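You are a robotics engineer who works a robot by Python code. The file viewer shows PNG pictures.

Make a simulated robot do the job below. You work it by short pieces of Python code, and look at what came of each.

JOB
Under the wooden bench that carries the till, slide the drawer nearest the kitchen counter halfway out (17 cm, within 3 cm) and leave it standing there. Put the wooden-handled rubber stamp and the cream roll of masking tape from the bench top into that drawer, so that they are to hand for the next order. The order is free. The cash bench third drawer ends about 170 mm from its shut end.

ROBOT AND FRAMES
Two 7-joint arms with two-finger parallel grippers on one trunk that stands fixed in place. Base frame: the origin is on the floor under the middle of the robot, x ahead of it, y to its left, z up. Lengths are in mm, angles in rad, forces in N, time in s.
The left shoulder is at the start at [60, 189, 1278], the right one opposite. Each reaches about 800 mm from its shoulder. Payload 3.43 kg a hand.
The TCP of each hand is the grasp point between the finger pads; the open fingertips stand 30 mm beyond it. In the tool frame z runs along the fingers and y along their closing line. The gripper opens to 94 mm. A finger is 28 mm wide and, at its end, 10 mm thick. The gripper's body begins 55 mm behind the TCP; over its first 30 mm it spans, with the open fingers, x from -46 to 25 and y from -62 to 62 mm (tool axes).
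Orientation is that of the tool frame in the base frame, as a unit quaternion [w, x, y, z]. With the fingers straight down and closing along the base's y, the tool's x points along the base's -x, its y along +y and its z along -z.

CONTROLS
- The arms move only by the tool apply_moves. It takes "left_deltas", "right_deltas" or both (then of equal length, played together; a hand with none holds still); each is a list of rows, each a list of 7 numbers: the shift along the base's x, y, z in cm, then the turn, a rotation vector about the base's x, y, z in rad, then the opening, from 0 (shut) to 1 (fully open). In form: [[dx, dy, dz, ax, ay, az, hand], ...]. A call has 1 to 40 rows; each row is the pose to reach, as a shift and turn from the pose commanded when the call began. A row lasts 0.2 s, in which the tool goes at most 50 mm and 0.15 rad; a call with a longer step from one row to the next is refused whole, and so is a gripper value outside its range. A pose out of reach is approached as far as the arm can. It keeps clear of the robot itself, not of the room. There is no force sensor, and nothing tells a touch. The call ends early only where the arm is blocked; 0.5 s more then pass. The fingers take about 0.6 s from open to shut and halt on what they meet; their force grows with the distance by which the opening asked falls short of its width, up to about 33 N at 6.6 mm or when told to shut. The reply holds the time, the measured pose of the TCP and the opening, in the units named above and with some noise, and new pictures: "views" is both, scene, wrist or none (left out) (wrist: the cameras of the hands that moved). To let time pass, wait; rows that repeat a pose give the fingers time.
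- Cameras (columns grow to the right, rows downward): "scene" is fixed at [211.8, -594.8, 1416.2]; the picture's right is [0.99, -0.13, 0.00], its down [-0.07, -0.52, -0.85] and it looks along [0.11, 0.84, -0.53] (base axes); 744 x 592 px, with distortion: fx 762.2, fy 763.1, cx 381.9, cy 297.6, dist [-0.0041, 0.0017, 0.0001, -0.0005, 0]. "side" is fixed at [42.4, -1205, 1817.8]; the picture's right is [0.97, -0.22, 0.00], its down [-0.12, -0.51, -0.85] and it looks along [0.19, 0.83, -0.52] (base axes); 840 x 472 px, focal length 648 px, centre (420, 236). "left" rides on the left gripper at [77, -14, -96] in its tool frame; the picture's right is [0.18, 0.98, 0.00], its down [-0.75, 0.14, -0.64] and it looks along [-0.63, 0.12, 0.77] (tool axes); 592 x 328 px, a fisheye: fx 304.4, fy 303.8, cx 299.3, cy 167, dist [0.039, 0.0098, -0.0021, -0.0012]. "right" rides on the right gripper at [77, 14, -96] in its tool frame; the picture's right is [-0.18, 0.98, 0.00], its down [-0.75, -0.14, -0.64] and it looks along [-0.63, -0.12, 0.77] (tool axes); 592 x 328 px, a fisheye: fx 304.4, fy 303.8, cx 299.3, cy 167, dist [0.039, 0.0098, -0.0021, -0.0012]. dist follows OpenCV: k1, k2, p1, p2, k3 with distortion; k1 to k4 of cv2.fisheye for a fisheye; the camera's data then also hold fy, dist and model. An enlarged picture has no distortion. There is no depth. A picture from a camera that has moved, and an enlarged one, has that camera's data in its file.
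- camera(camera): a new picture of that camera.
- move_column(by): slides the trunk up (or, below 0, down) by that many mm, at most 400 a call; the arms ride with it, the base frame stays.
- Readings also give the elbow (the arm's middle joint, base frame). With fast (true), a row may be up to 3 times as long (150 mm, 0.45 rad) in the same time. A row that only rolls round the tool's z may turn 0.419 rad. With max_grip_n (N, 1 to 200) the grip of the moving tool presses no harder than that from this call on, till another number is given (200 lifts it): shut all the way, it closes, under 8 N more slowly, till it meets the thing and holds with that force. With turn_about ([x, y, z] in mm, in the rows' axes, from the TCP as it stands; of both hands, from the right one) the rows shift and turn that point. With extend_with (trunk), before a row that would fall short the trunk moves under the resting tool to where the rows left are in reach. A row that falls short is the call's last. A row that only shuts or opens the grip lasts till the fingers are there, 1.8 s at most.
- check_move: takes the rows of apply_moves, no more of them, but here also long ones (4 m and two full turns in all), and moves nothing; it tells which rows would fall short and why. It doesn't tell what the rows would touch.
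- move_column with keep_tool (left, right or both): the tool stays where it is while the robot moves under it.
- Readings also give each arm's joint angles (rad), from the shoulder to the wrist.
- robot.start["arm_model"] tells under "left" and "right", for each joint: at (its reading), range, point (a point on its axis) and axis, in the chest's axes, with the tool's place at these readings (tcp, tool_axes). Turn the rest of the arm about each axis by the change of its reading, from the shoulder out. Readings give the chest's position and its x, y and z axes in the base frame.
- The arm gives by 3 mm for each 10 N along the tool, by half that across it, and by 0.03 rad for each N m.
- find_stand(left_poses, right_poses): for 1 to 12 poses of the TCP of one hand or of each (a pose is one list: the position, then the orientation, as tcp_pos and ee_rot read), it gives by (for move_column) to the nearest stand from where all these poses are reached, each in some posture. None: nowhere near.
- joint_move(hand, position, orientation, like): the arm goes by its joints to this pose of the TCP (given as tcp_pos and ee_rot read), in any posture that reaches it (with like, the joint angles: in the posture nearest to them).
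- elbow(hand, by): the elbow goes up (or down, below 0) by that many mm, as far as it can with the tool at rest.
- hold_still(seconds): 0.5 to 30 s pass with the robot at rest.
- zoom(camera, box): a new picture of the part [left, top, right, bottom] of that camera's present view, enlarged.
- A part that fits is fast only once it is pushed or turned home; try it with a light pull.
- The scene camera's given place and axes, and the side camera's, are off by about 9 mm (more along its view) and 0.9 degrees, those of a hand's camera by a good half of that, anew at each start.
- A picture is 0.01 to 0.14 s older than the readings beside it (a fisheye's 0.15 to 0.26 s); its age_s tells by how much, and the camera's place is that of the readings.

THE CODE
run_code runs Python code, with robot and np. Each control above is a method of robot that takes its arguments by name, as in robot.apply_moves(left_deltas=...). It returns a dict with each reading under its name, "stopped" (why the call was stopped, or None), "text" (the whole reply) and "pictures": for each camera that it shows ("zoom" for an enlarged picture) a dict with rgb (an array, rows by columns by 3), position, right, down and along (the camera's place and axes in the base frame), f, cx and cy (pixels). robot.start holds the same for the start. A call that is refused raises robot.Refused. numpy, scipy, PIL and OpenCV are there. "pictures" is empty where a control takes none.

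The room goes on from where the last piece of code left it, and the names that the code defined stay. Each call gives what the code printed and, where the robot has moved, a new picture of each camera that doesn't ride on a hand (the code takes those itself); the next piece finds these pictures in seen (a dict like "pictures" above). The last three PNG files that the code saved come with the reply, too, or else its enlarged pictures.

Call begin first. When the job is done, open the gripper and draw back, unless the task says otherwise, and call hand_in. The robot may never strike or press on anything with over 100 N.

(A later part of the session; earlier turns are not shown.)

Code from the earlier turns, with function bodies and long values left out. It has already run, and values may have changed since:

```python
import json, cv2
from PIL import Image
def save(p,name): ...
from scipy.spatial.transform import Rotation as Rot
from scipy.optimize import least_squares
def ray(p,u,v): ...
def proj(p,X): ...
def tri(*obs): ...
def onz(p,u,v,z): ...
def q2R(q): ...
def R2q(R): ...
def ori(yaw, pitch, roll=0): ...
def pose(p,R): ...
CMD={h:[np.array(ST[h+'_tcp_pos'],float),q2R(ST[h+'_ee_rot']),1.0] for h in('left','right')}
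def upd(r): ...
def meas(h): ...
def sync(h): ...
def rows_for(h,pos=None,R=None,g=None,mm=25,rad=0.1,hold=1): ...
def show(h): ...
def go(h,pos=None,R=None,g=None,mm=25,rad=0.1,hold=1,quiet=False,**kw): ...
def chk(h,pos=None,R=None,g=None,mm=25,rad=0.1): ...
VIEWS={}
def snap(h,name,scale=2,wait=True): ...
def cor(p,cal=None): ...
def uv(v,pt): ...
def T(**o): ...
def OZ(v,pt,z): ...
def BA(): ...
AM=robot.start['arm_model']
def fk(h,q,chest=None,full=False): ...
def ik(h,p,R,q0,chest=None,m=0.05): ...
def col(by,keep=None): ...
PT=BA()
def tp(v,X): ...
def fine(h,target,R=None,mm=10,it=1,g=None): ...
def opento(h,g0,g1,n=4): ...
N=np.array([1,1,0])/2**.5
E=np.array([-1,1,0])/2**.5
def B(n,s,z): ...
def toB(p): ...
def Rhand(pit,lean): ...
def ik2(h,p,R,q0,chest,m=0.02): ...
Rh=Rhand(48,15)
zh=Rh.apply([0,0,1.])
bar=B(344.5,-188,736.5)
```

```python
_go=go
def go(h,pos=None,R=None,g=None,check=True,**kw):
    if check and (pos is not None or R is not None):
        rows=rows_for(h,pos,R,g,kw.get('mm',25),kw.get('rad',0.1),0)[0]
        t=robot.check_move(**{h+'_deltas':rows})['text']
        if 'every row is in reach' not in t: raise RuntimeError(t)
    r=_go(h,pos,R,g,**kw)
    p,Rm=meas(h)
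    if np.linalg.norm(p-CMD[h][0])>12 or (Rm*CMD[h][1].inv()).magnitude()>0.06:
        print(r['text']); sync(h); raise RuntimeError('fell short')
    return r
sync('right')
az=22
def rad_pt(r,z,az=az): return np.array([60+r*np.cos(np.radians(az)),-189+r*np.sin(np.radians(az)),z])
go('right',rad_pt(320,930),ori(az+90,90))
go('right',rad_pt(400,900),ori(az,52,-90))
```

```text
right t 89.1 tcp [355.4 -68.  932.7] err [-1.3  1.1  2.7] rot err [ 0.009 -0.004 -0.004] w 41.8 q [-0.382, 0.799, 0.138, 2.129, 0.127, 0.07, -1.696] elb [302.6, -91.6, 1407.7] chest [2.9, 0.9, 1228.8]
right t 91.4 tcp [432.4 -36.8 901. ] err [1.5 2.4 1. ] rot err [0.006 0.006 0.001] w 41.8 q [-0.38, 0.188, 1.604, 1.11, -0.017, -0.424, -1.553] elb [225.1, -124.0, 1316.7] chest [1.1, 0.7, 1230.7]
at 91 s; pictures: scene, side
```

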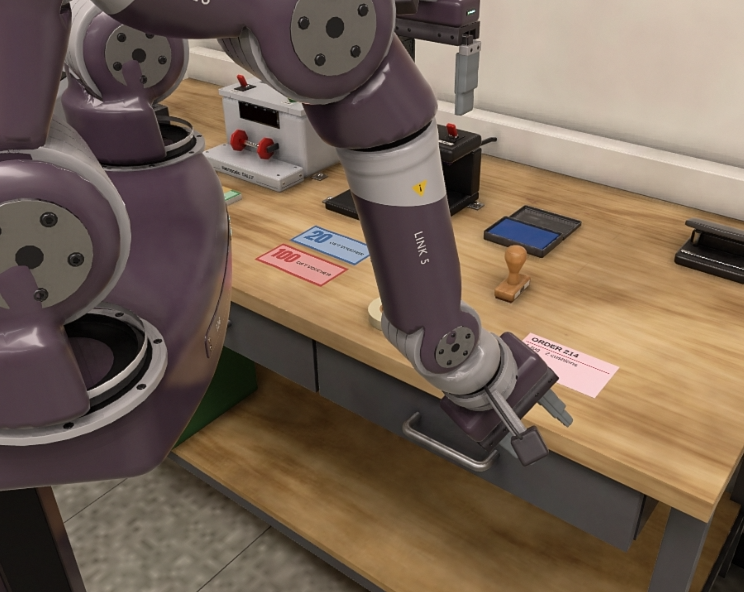

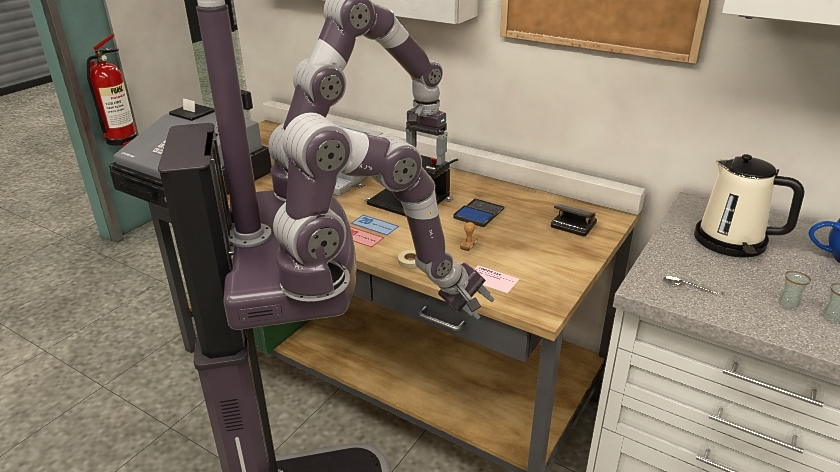

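```python
go('right',bar-zh*130,Rh); snap('right','r5')
go('right',bar-zh*70,Rh,mm=15); snap('right','r6')
for v in('r5','r6'): print(v,[(k,(proj(cor(VIEWS[v]),PT[k])*2+.5).round(0)) for k in('bendL','bendR','rootR')])
```

```text
right t 93.3 tcp [341.4  27.5 831.2] err [0.5 0.  1.4] rot err [0.    0.007 0.007] w 41.8 q [-0.358, 0.654, 1.433, 1.098, -0.789, -0.799, -1.328] elb [262.1, -111.2, 1247.3] chest [1.2, 1.1, 1232.6]
right t 95.4 tcp [356.5  67.2 786.9] err [-0.9  1.3  0.2] rot err [0.    0.007 0.007] w 41.8 q [-0.473, 0.913, 1.318, 0.888, -0.721, -0.752, -1.26] elb [265.8, -84.2, 1201.0] chest [1.2, 1.3, 1232.6]
r5 [('bendL', array([612., 215.])), ('bendR', array([553., -31.])), ('rootR', array([486., -42.]))]
r6 [('bendL', array([619., 300.])), ('bendR', array([540.,   0.])), ('rootR', array([452., -16.]))]
at 96 s; pictures: scene, side, r5.png, r6.png
```

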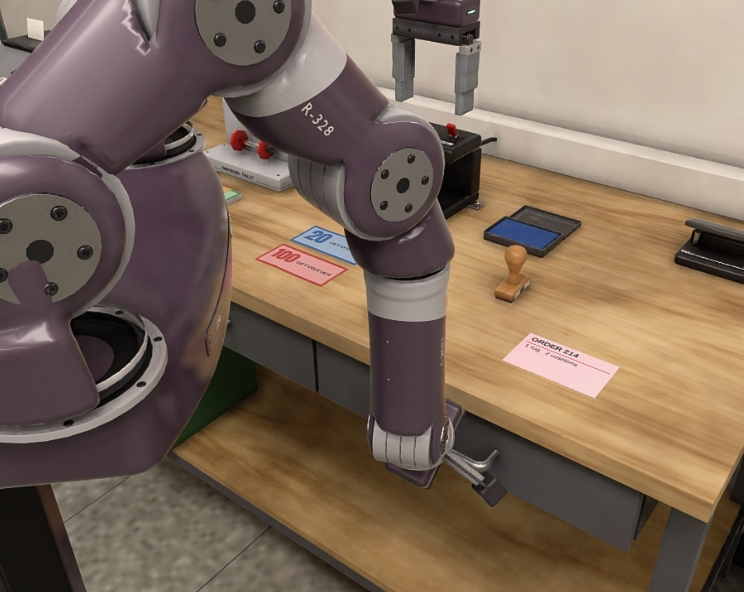

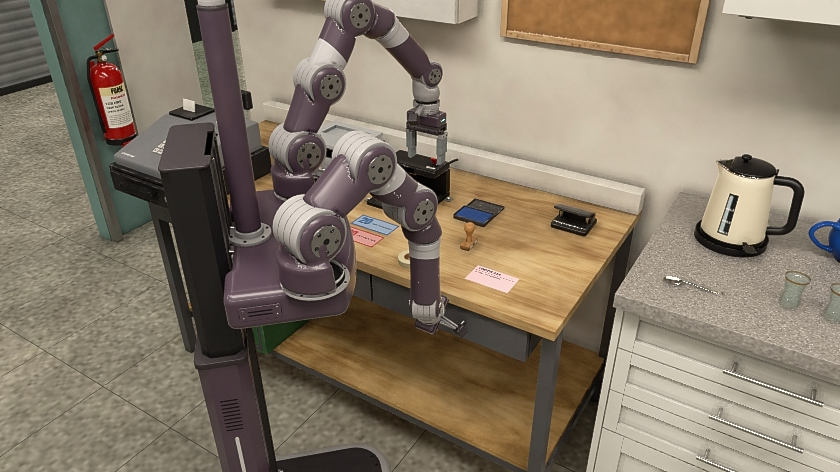

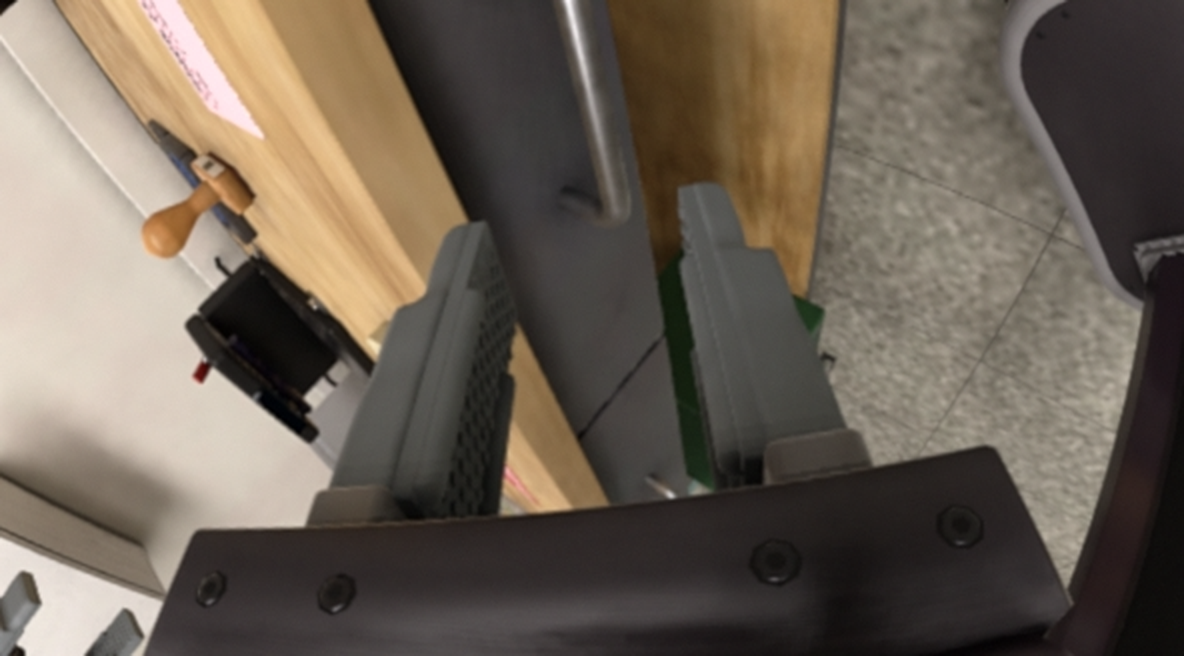

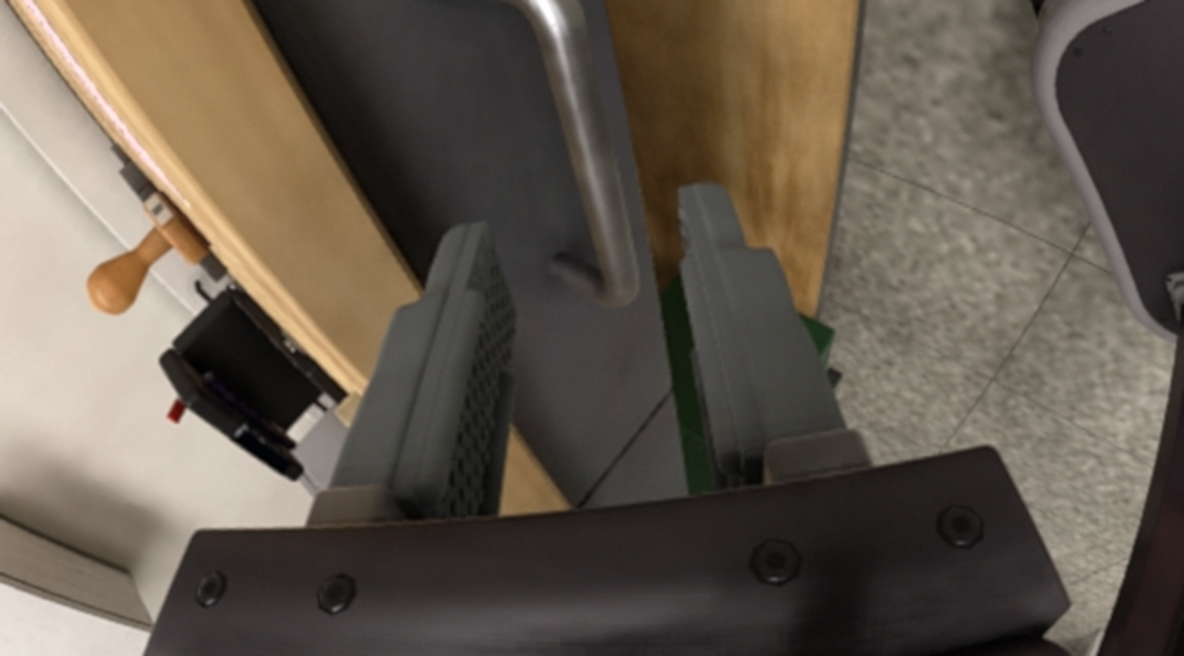

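```python
def fitline(obs,x0):
    def f(x):
        P0=B(x[0],0,x[1]); out=[]
        for v,pt in obs:
            o,d=ray(cor(VIEWS[v]),*uv(v,pt)); c=np.cross(d,E); out.append((P0-o)@c/np.linalg.norm(c))
        return out
    s=least_squares(f,x0); return s.x.round(1),np.round(s.fun,1)
ob=[('r6',(572,100)),('r6',(603,210)),('r5',(580,60)),('r5',(602,160)),('r4',(510,195)),('r4',(548,272)),('r3',(488,180)),('r3',(522,245)),('r1',(700,147)),('r1',(790,135)),('r2',(760,289))]
x,e=fitline(ob,[344,736]); print(x,e)
print('front bottom',fitline([('r6',(630,130)),('r6',(665,340)),('r5',(625,110)),('r4',(450,70)),('r3',(440,65)),('r1',(540,192)),('r2',(560,219))],[383,677]))
print('bench lower edge',fitline([('r6',(310,120)),('r6',(400,262)),('r5',(420,125)),('r4',(300,137)),('r3',(320,132)),('r1',(600,254)),('r2',(600,314))],[369,792]))
bar=B(x[0],-188,x[1]); p,R=meas('right'); print('bar in tool',R.inv().apply(bar-p).round(1))
print([ (X,tp('r6',X)) for X in ([13,-21,30],[-13,-21,30],[13,21,30],[-13,21,30])])
```

```text
[343.9 737.6] [ 0.1  0.9  0.2 -0.3  0.9 -0.3 -0.6 -1.4  0.6  0.3 -0.3]
front bottom (array([381.3, 679. ]), array([ 0.6, -0.6, -0.3, -0.6,  1.2,  0.1, -0.3]))
bench lower edge (array([368.4, 790.9]), array([ 0.1,  0.4, -0.6,  0.2, -0.5, -0.3,  0.6]))
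bar in tool [ 1.5 -0.1 68.5]
[([13, -21, 30], array([491., 225.])), ([-13, -21, 30], array([521., 313.])), ([13, 21, 30], array([675., 193.])), ([-13, 21, 30], array([688., 287.]))]
at 96 s; pictures: none, as the robot has not moved
```

```python
go('right',g=0.3,quiet=True)
fine('right',bar-zh*35,Rh,mm=10)
fine('right',bar-zh*13,Rh,mm=6)
snap('right','r7')
p,R=meas('right'); print('bar in tool',R.inv().apply(bar-p).round(1))
_=robot.zoom(camera='side',box=[370,260,510,340])
Image.fromarray(_['pictures']['zoom']['rgb']).save('z.png')
```

```text
right t 98.2 tcp [366.1  89.1 765.7] err [-1.6  1.1  3.9] rot err [0.007 0.006 0.004] w 27.8 q [-0.522, 1.061, 1.227, 0.784, -0.707, -0.721, -1.213] elb [263.8, -73.4, 1182.0] chest [1.2, 1.4, 1232.6]
off target [-0.4  1.3  3. ]
right t 99.6 tcp [373.8 101.9 743.7] err [-0.3  1.1  0.7] rot err [0.009 0.005 0.005] w 27.8 q [-0.546, 1.192, 1.143, 0.7, -0.709, -0.693, -1.18] elb [264.1, -66.7, 1157.9] chest [1.3, 1.5, 1232.6]
off target [ 1.3 -0.  -3.2]
bar in tool [-1.5 -1.6 10.6]
at 100 s; pictures: scene, side, r7.png, z.png
```

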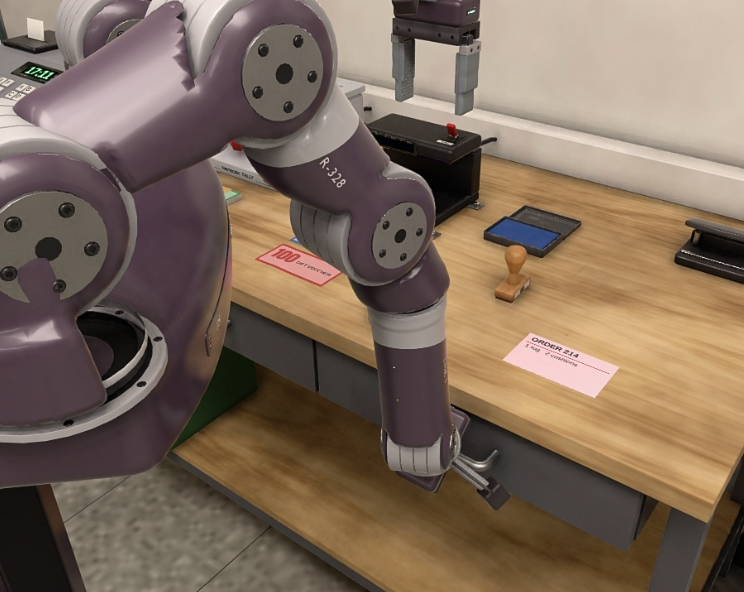

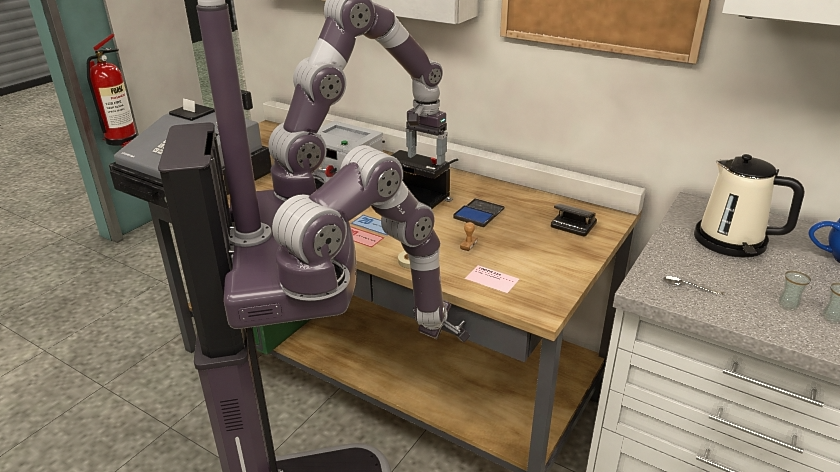

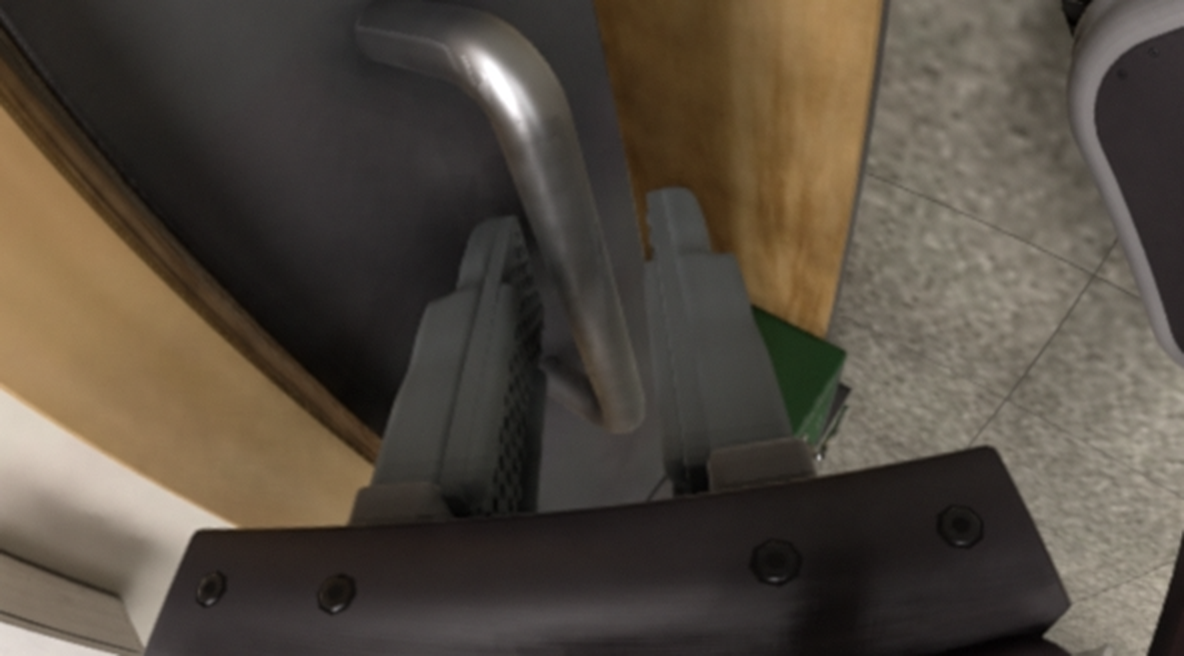

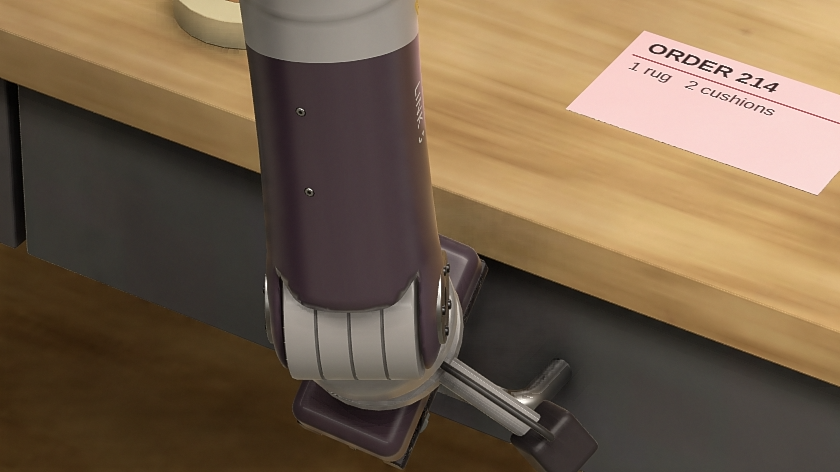

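```python
go('right',CMD['right'][0]+Rh.apply([0,-1.3,0]),quiet=True)
go('right',g=0.0,hold=2,max_grip_n=200)
h0=meas('right')[0].copy(); c0=CMD['right'][0].copy()
chk('right',c0-N*175,Rh,mm=10)
go('right',c0-N*30,Rh,mm=5)
snap('right','r8'); print('moved',toB(meas('right')[0]-h0))
```

```text
right t 101.5 tcp [374.  101.4 744.3] err [-0.8 -0.1  0.4] rot err [-0.001  0.004  0.009] w 11.8 q [-0.55, 1.187, 1.143, 0.7, -0.705, -0.684, -1.185] elb [262.2, -64.8, 1156.1] chest [1.6, 1.4, 1232.6]
every row is in reach
right t 103.4 tcp [353.4  82.1 744.5] err [-0.2  1.8  0.6] rot err [-0.    -0.002  0.008] w 11.8 q [-0.529, 1.136, 1.234, 0.737, -0.663, -0.745, -1.264] elb [258.9, -72.9, 1158.9] chest [3.1, 2.0, 1231.6]
moved [-28.2   0.9   0.2]
at 104 s; pictures: scene, side, r8.png
```

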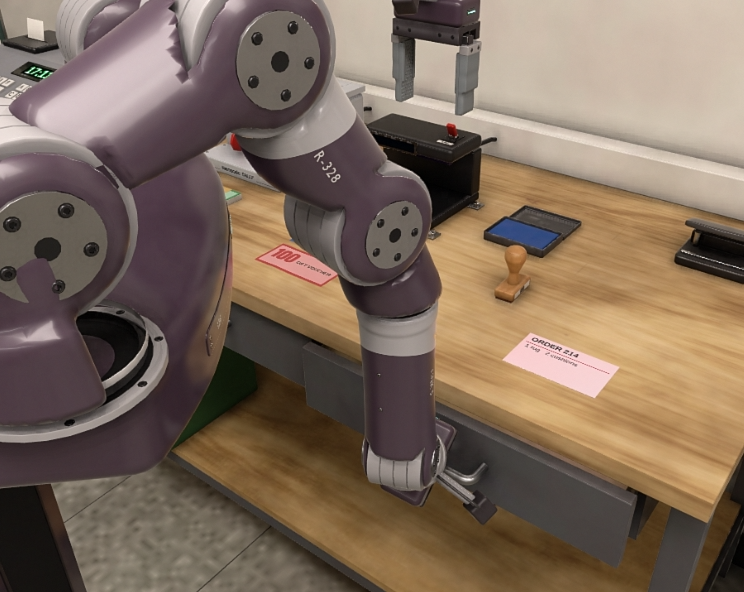

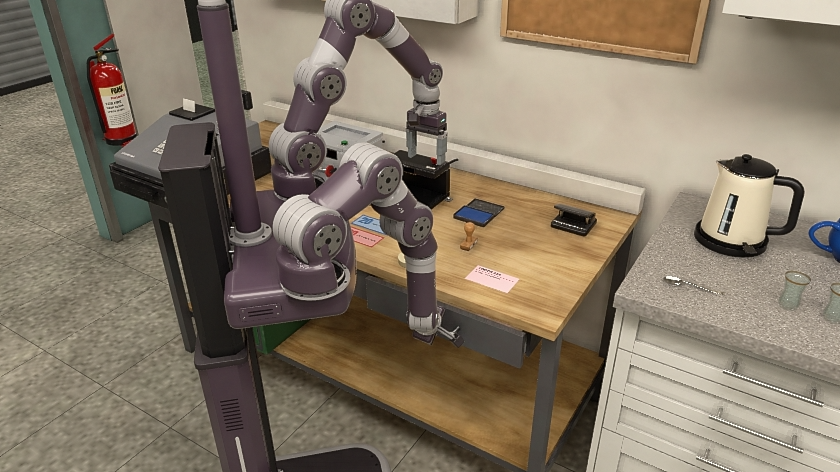

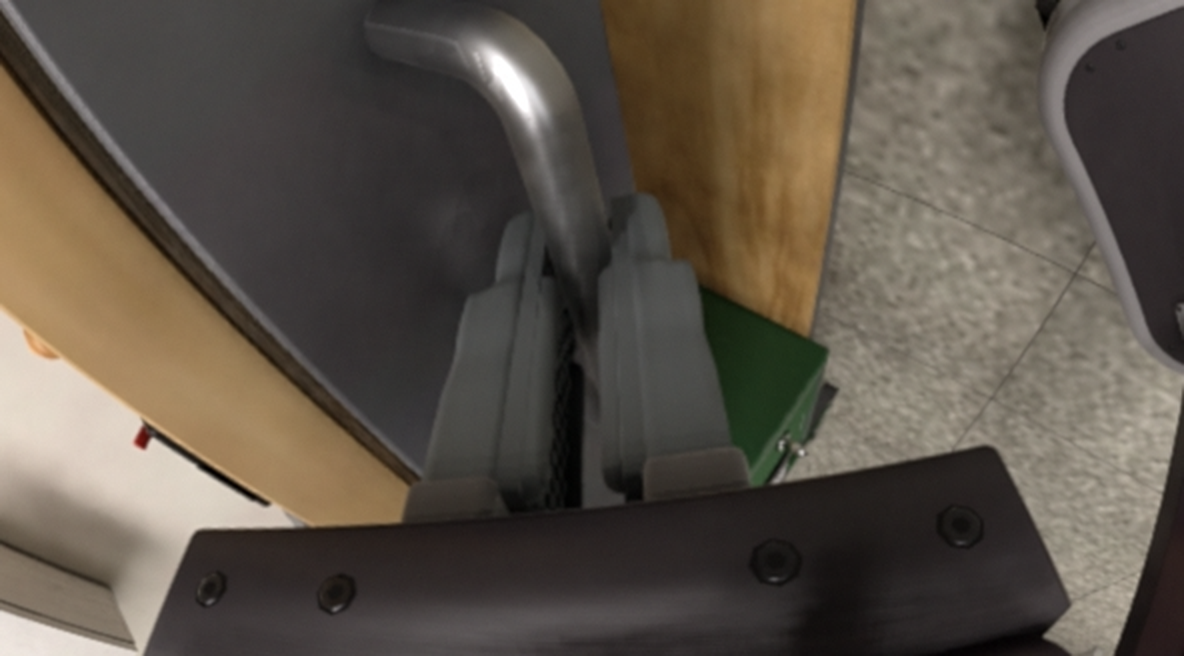

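```python
go('right',c0-N*110,Rh,mm=8); print('moved',toB(meas('right')[0]-h0))
go('right',c0-N*174,Rh,mm=6,hold=2)
snap('right','r9'); print('moved',toB(meas('right')[0]-h0))
```

```text
right t 106.5 tcp [296.8  24.7 744.9] err [-0.2  1.   1. ] rot err [ 0.002 -0.     0.007] w 11.8 q [-0.422, 1.056, 1.424, 0.829, -0.653, -0.902, -1.438] elb [249.1, -105.9, 1161.6] chest [1.0, 1.9, 1231.6]
moved [-108.8    0.4    0.6]
right t 109.4 tcp [252.9 -19.9 745.1] err [1.1 1.6 1.2] rot err [0.001 0.001 0.009] w 11.8 q [-0.264, 1.063, 1.471, 0.96, -0.703, -1.018, -1.618] elb [254.2, -134.9, 1159.2] chest [2.1, 1.2, 1229.8]
moved [-171.5   -0.2    0.8]
at 110 s; pictures: scene, side, r9.png
```

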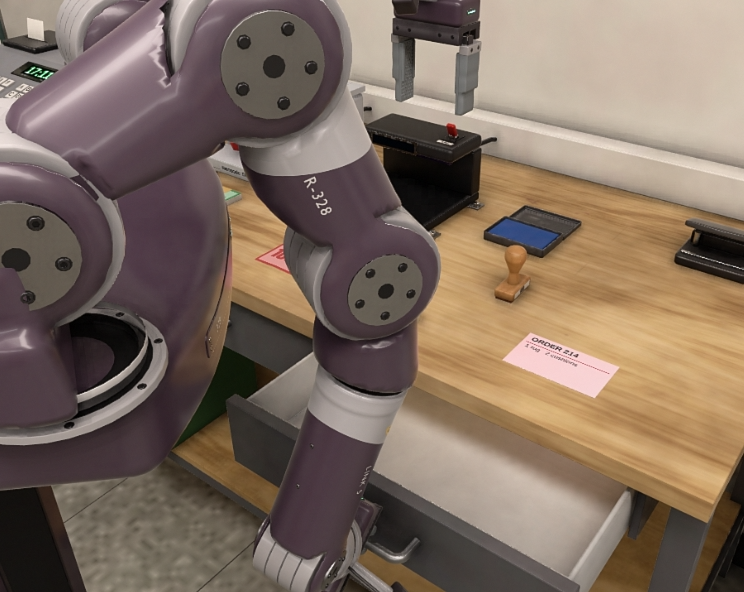

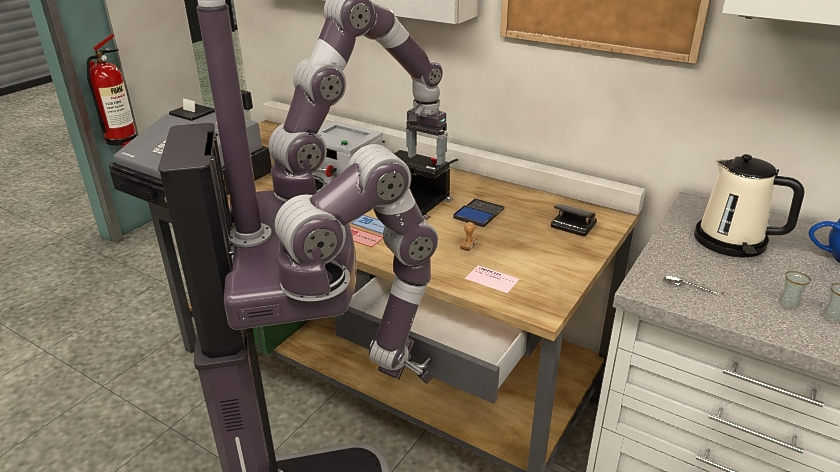

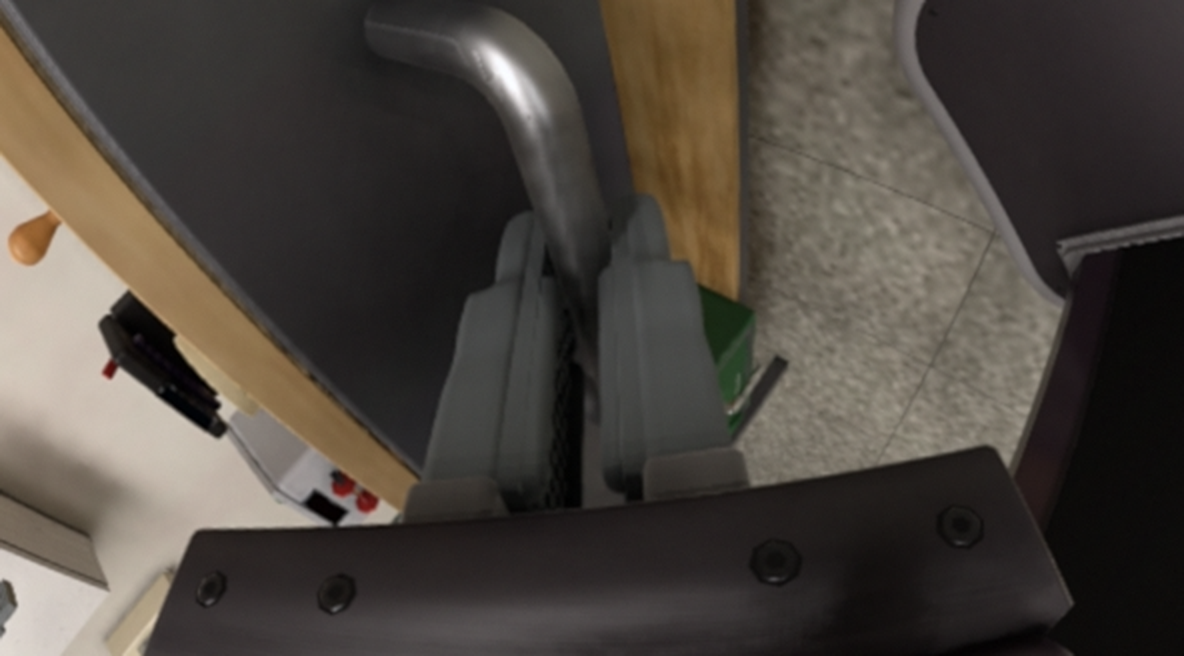

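```python
opento('right',0.16,0.32,3)
go('right',CMD['right'][0]-zh*45,Rh,mm=8)
snap('right','r10')
go('right',B(95,-380,810),Rh,mm=20)
```

```text
right t 111.1 tcp [249.7 -21.5 745.6] err [-2.1  0.   1.7] rot err [0.003 0.003 0.004] w 29.6 q [-0.26, 1.061, 1.475, 0.962, -0.705, -1.023, -1.616] elb [254.2, -134.9, 1159.2] chest [1.7, 0.9, 1229.8]
right t 112.8 tcp [239.6 -50.2 777.4] err [0.2 0.1 1.2] rot err [0.003 0.002 0.001] w 29.6 q [-0.052, 0.925, 1.508, 1.141, -0.829, -1.021, -1.744] elb [263.5, -179.2, 1187.5] chest [0.8, 1.8, 1231.0]
right t 116.0 tcp [ 335.4 -202.1  810.8] err [-0.5 -0.6  0.8] rot err [0.003 0.003 0.004] w 29.6 q [0.586, 0.918, 1.086, 1.239, -1.655, -0.761, -1.431] elb [273.5, -332.3, 1232.4] chest [1.1, 1.3, 1231.0]
at 116 s; pictures: scene, side, r10.png
```

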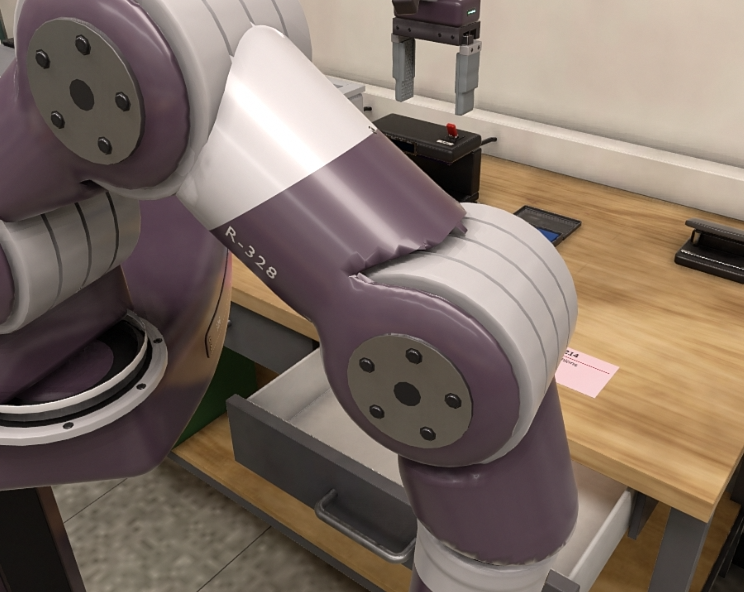

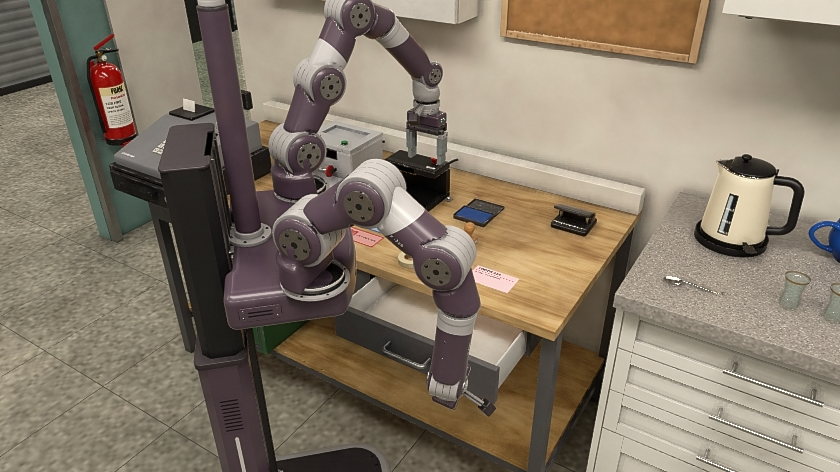

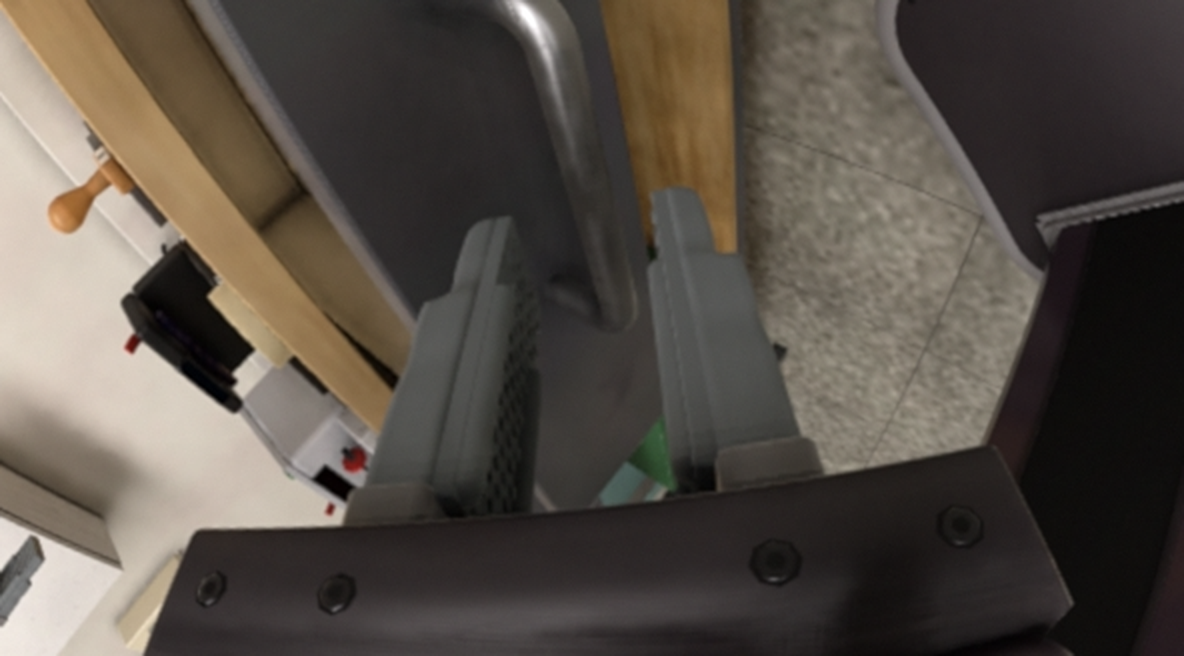

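```python
go('right',rad_pt(420,900,-10),ori(-10,52,-90),g=1.0)
go('right',rad_pt(420,980,-5),ori(85,90))
go('right',B(285,-450,980),ori(135,90))
snap('right','r11')
```

```text
right t 119.0 tcp [ 472.2 -263.   901.4] err [-1.4 -1.1  1.4] rot err [ 0.007  0.003 -0.001] w 93.8 q [0.183, 0.394, 1.293, 1.293, -0.021, -0.503, -1.553] elb [270.5, -228.4, 1327.4] chest [1.3, 1.7, 1231.0]
right t 121.3 tcp [ 476.1 -225.9  980.3] err [-2.3 -0.3  0.3] rot err [ 0.007 -0.002 -0.002] w 93.8 q [0.091, 0.473, 0.78, 1.285, 0.01, 0.602, -1.578] elb [293.4, -209.1, 1391.2] chest [3.1, 0.2, 1231.3]
right t 123.9 tcp [ 517.8 -115.8  981.5] err [-1.9  0.9  1.5] rot err [ 0.     0.006 -0.   ] w 93.8 q [-0.155, 0.641, 0.663, 1.112, 0.005, 0.731, -2.203] elb [311.9, -149.7, 1368.4] chest [3.3, 0.5, 1231.3]
at 124 s; pictures: scene, side, r11.png
```

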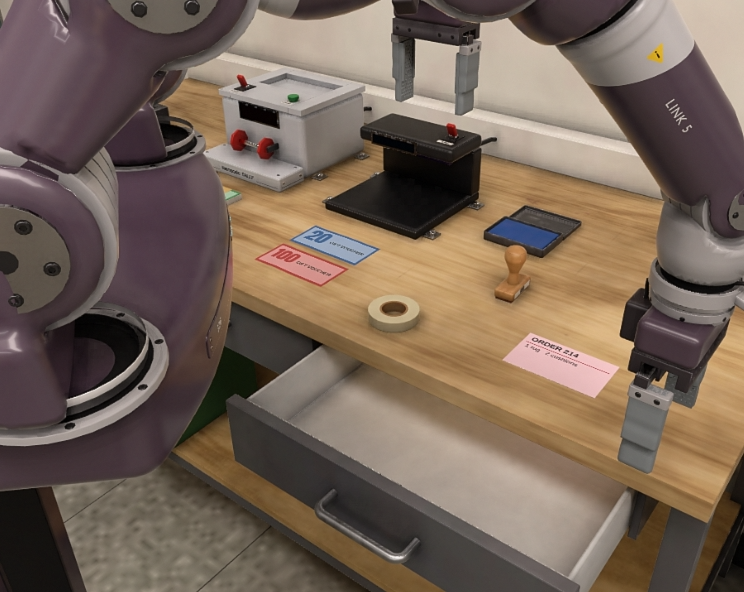

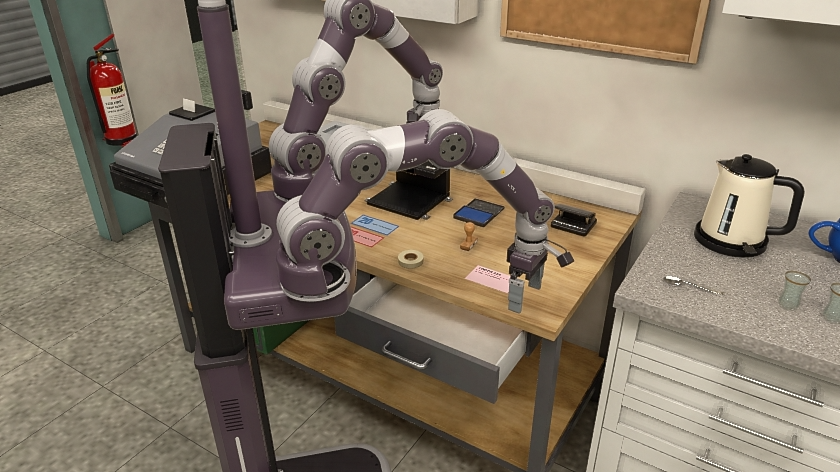

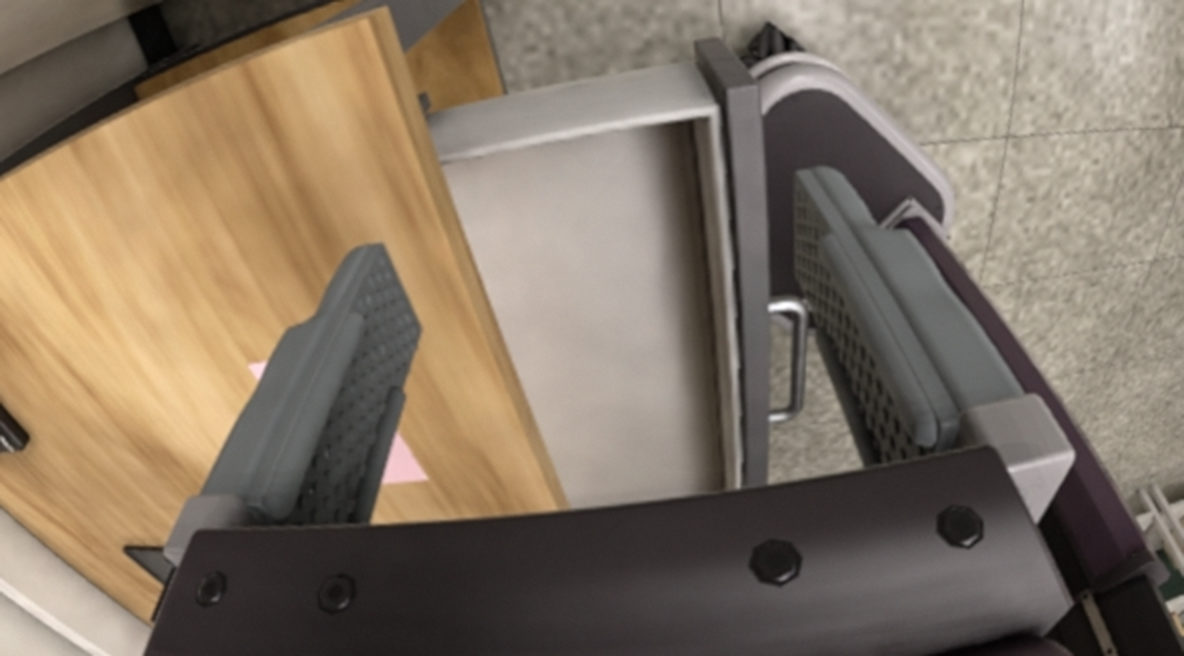

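```python
go('left',B(310,-70,960),ori(110,90)); snap('left','l16')
go('left',B(400,-35,960),ori(45,90)); snap('left','l17')
r=robot.zoom(camera='scene',box=[210,280,450,470]); Z3=r['pictures']['zoom']; Z3['cam']='scene'; VIEWS['Z3']=Z3
Image.fromarray(Z3['rgb']).save('z.png')
```

```text
left t 127.8 tcp [266.5 169.7 962.3] err [-2.2 -0.   2.3] rot err [-0.002  0.001 -0.001] w 79.4 q [-0.087, 0.428, 0.401, 2.443, -0.016, -0.131, 2.021] elb [263.2, 169.1, 1444.8] chest [1.8, -1.5, 1214.7]
left t 131.4 tcp [305.7 258.5 961.2] err [-1.9  0.4  1.2] rot err [ 0.003 -0.001 -0.004] w 79.4 q [0.274, 0.522, 0.243, 2.36, -0.12, 0.016, 0.628] elb [264.1, 245.8, 1436.0] chest [2.4, 0.7, 1209.8]
at 132 s; pictures: scene, side, l16.png, l17.png, z.png
```

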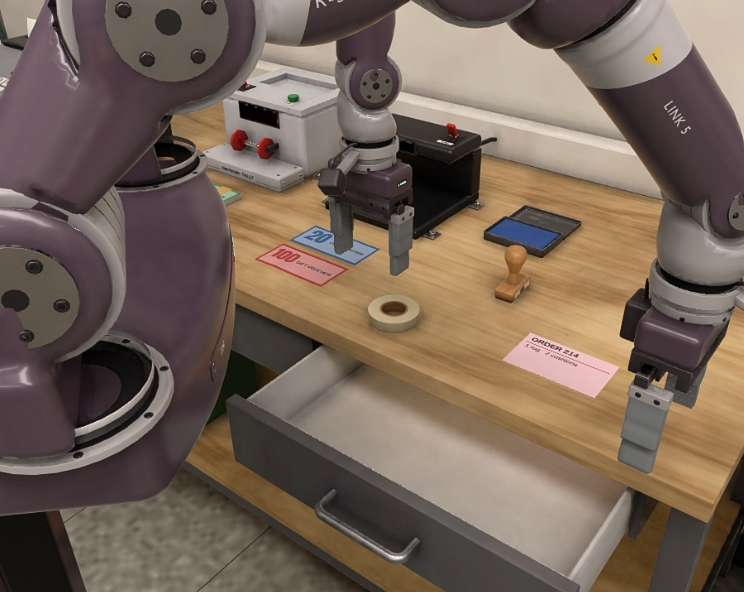

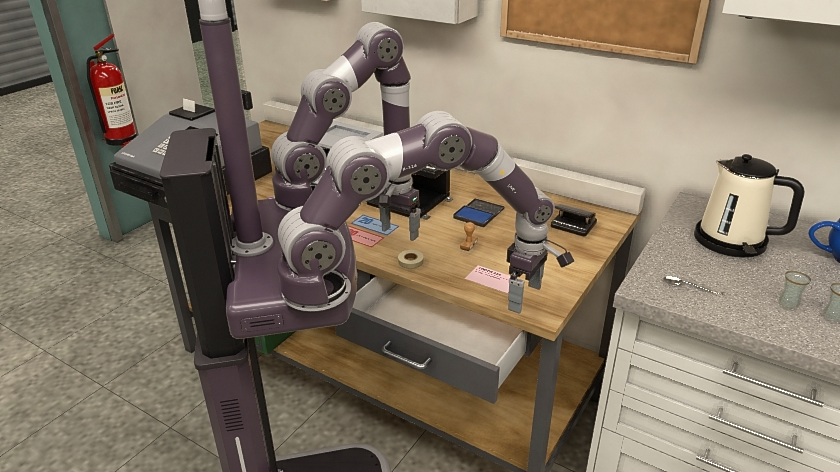

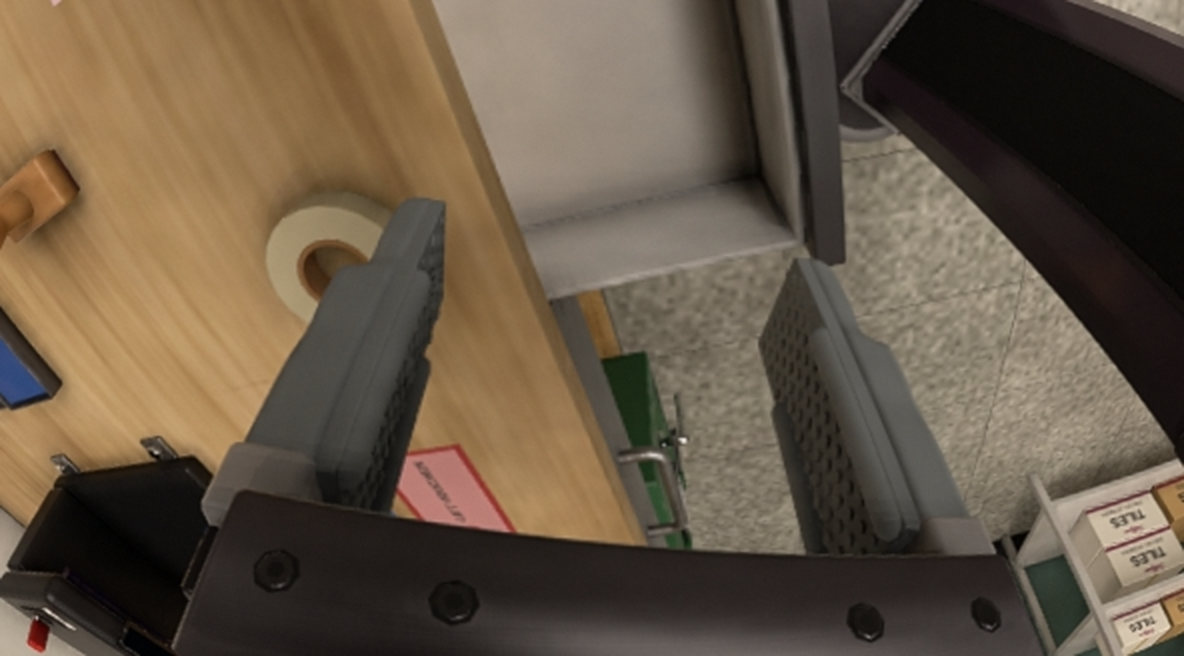

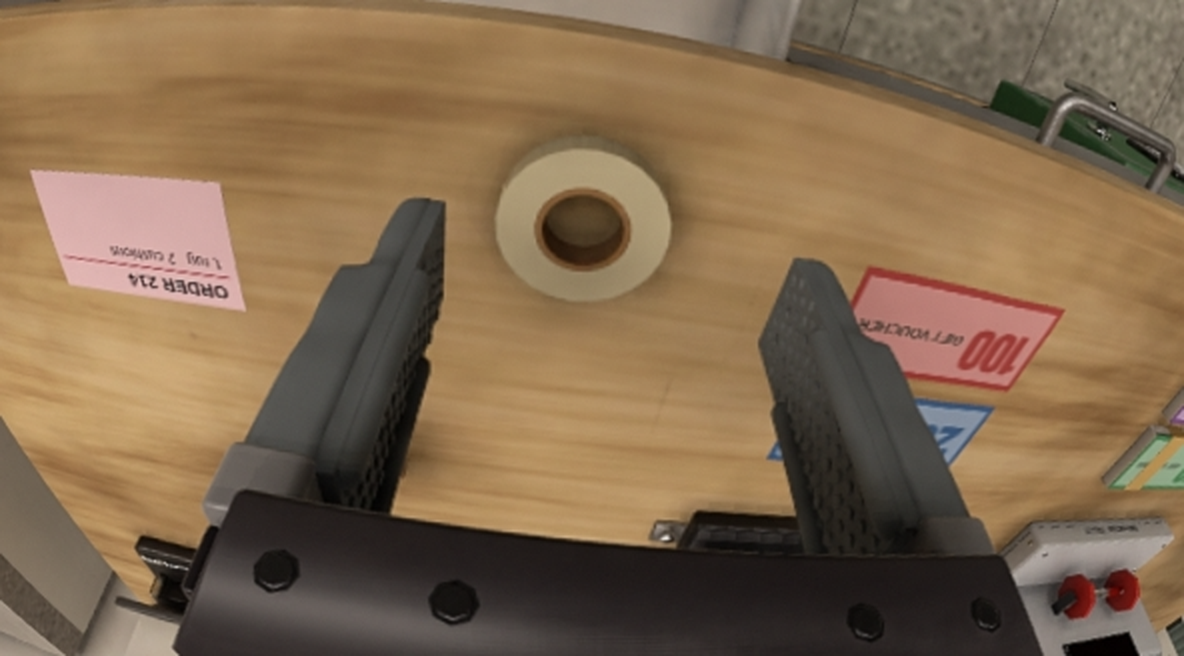

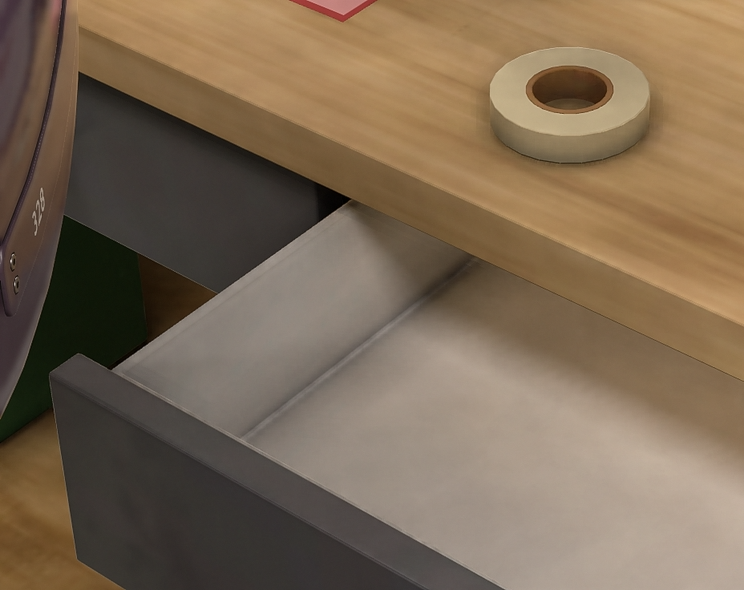

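```python
def fitlineN(obs,x0):
    def f(x):
        P0=B(0,x[0],x[1]); out=[]
        for v,pt in obs:
            o,d=ray(cor(VIEWS[v]),*uv(v,pt)); c=np.cross(d,N); out.append((P0-o)@c/np.linalg.norm(c))
        return out
    s=least_squares(f,x0); return s.x.round(1),np.round(s.fun,1)
print('floor/left wall (s,z)',fitlineN([('l16',(540,226)),('l16',(750,179)),('Z3',(250,434)),('Z3',(465,268))],[40,690]))
print('left wall top outer',fitlineN([('l16',(560,297)),('l16',(795,247)),('Z3',(115,369)),('Z3',(348,203)),('l17',(790,45))],[40,770]))
t=T(l16=(846,261),Z3=(51,374)); print('front top-left outer',toB(t[0]),t[1])
VIEWS['sc2']=dict(seen['scene'],cam='scene')
t=T(r11=(755,84),l16=(846,261)) if False else None
t=T(r11=(755,84),sc2=(227,400)) if False else None
print('front top outer edge (n,z)',fitline([('l16',(835,130)),('l16',(845,250)),('r11',(760,150)),('r11',(768,450)),('Z3',(60,381)),('Z3',(400,571))],[210,785]))
print('front top inner edge',fitline([('l16',(800,130)),('r11',(730,150)),('r11',(745,450)),('Z3',(90,360)),('Z3',(480,577))],[228,785]))
print('bar',fitline([('r11',(801,350)),('sc2',(360,538)),('r10',(570,130)),('r10',(605,270))],[172,737]))
print('floor/front wall',fitline([('l16',(745,100)),('r11',(697,170)),('r11',(720,440))],[240,690]))
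t=T(l17=(583,228),Z3=(570,90),l4=(537,19),l16=(337,277)); print('tape',t,toB(t[0]))
print('tape rim',[OZ('l17',p,835) for p in [(495,225),(671,228),(583,149),(583,301)]])
```

```text
floor/left wall (s,z) (array([ 35. , 699.6]), array([-0.2,  0.2,  0.6, -0.6]))
left wall top outer (array([ 42.1, 778. ]), array([-1.1, -1.2,  1. ,  0.4,  0.8]))
front top-left outer [206.2  52.9 785.8] [1.5, 1.5]
front top outer edge (n,z) (array([208. , 783.5]), array([-0.2,  1.5, -1. , -0.4,  0.3, -0.1]))
front top inner edge (array([225.2, 781.9]), array([ 0.1,  0.8, -0.9, -0.3,  0.3]))
bar (array([172. , 735.7]), array([-0.5,  1.4, -0.2, -1. ]))
floor/front wall (array([236.5, 697.8]), array([-0.2,  1.5, -1.4]))
tape (array([339.8, 288.6, 835.4]), [1.2, 0.7, 0.9, 1.5]) [444.3 -36.2 835.4]
tape rim [array([368.2, 265.1, 835. ]), array([309.9, 308.1, 835. ]), array([318.9, 259.2, 835. ]), array([361.8, 317.7, 835. ])]
at 132 s; pictures: none, as the robot has not moved
```

```python
go('left',B(420,-35,960),ori(0,90),g=1.0)
r=robot.zoom(camera='scene',box=[310,100,490,290]); Z4=r['pictures']['zoom']; Z4['cam']='scene'; VIEWS['Z4']=Z4; upd(r)
im=Z4['rgb'].copy(); p,R=meas('left'); c=cor(Z4)
for x in(-80,-70,-60,-46,0,25,77,100):
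    for z in(30,-55,-85,-115):
        u,v=proj(c,p+R.apply([x,0,z])); cv2.circle(im,(int(u),int(v)),2,(255,255,0),-1)
        if z==-115: cv2.putText(im,str(x),(int(u)-10,int(v)-8),0,0.35,(0,255,0),1)
Image.fromarray(im).save('z.png')
```

```text
left t 134.1 tcp [320.3 274.4 963.3] err [-1.4  2.2  3.3] rot err [0.004 0.002 0.   ] w 93.7 q [0.311, 0.698, -0.054, 2.456, -0.11, 0.042, -0.204] elb [272.1, 258.2, 1437.6] chest [2.6, 0.8, 1209.8]
at 134 s; pictures: scene, side, z.png
```

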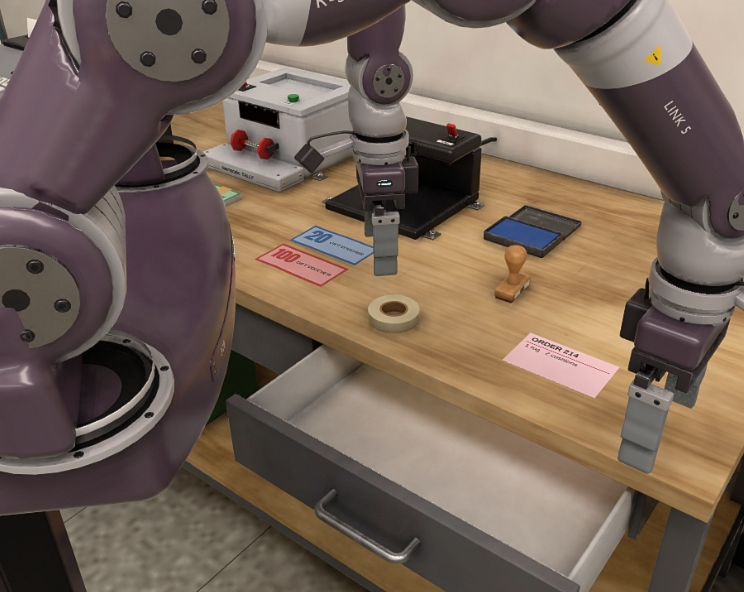

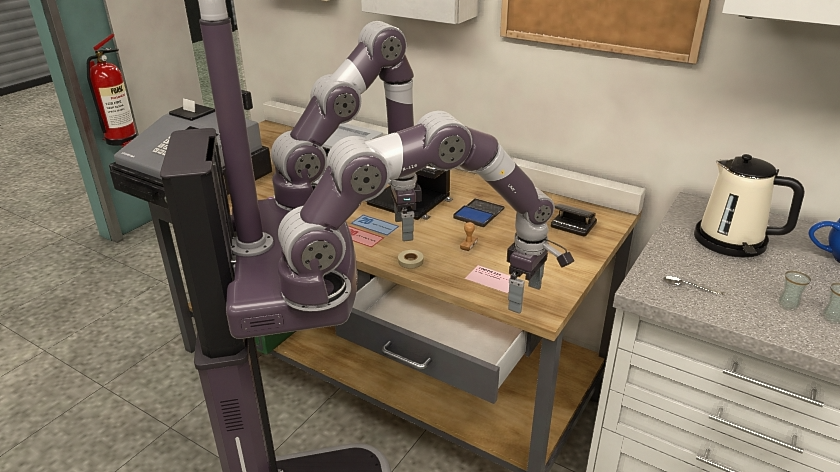

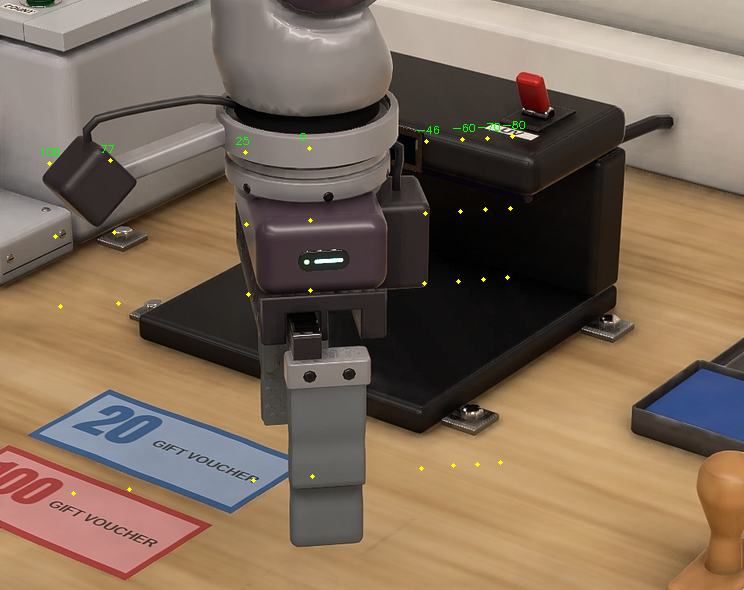

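```python
Rd=ori(45,90)
tape=np.array([339.8,288.6,835.4])
go('left',[339.8,288.6,900],Rd,g=1.0); fine('left',[339.8,288.6,885],Rd)
snap('left','l18')
print('tape c pred',(proj(cor(VIEWS['l18']),tape)*2+.5).round(0))
```

```text
left t 137.3 tcp [337.9 288.2 902.2] err [-1.9 -0.4  2.2] rot err [ 0.002  0.01  -0.004] w 93.7 q [0.339, 0.853, 0.079, 2.241, 0.178, -0.024, 0.262] elb [311.2, 275.2, 1380.8] chest [2.7, 0.8, 1209.8]
left t 138.3 tcp [339.1 288.6 885.5] err [-2.6 -0.4  2.7] rot err [ 0.002  0.01  -0.004] w 93.7 q [0.342, 0.883, 0.134, 2.176, 0.089, -0.049, 0.351] elb [321.4, 280.8, 1363.5] chest [2.5, 0.8, 1209.8]
off target [-0.7  0.   0.5]
tape c pred [607. 228.]
at 139 s; pictures: scene, side, l18.png
```

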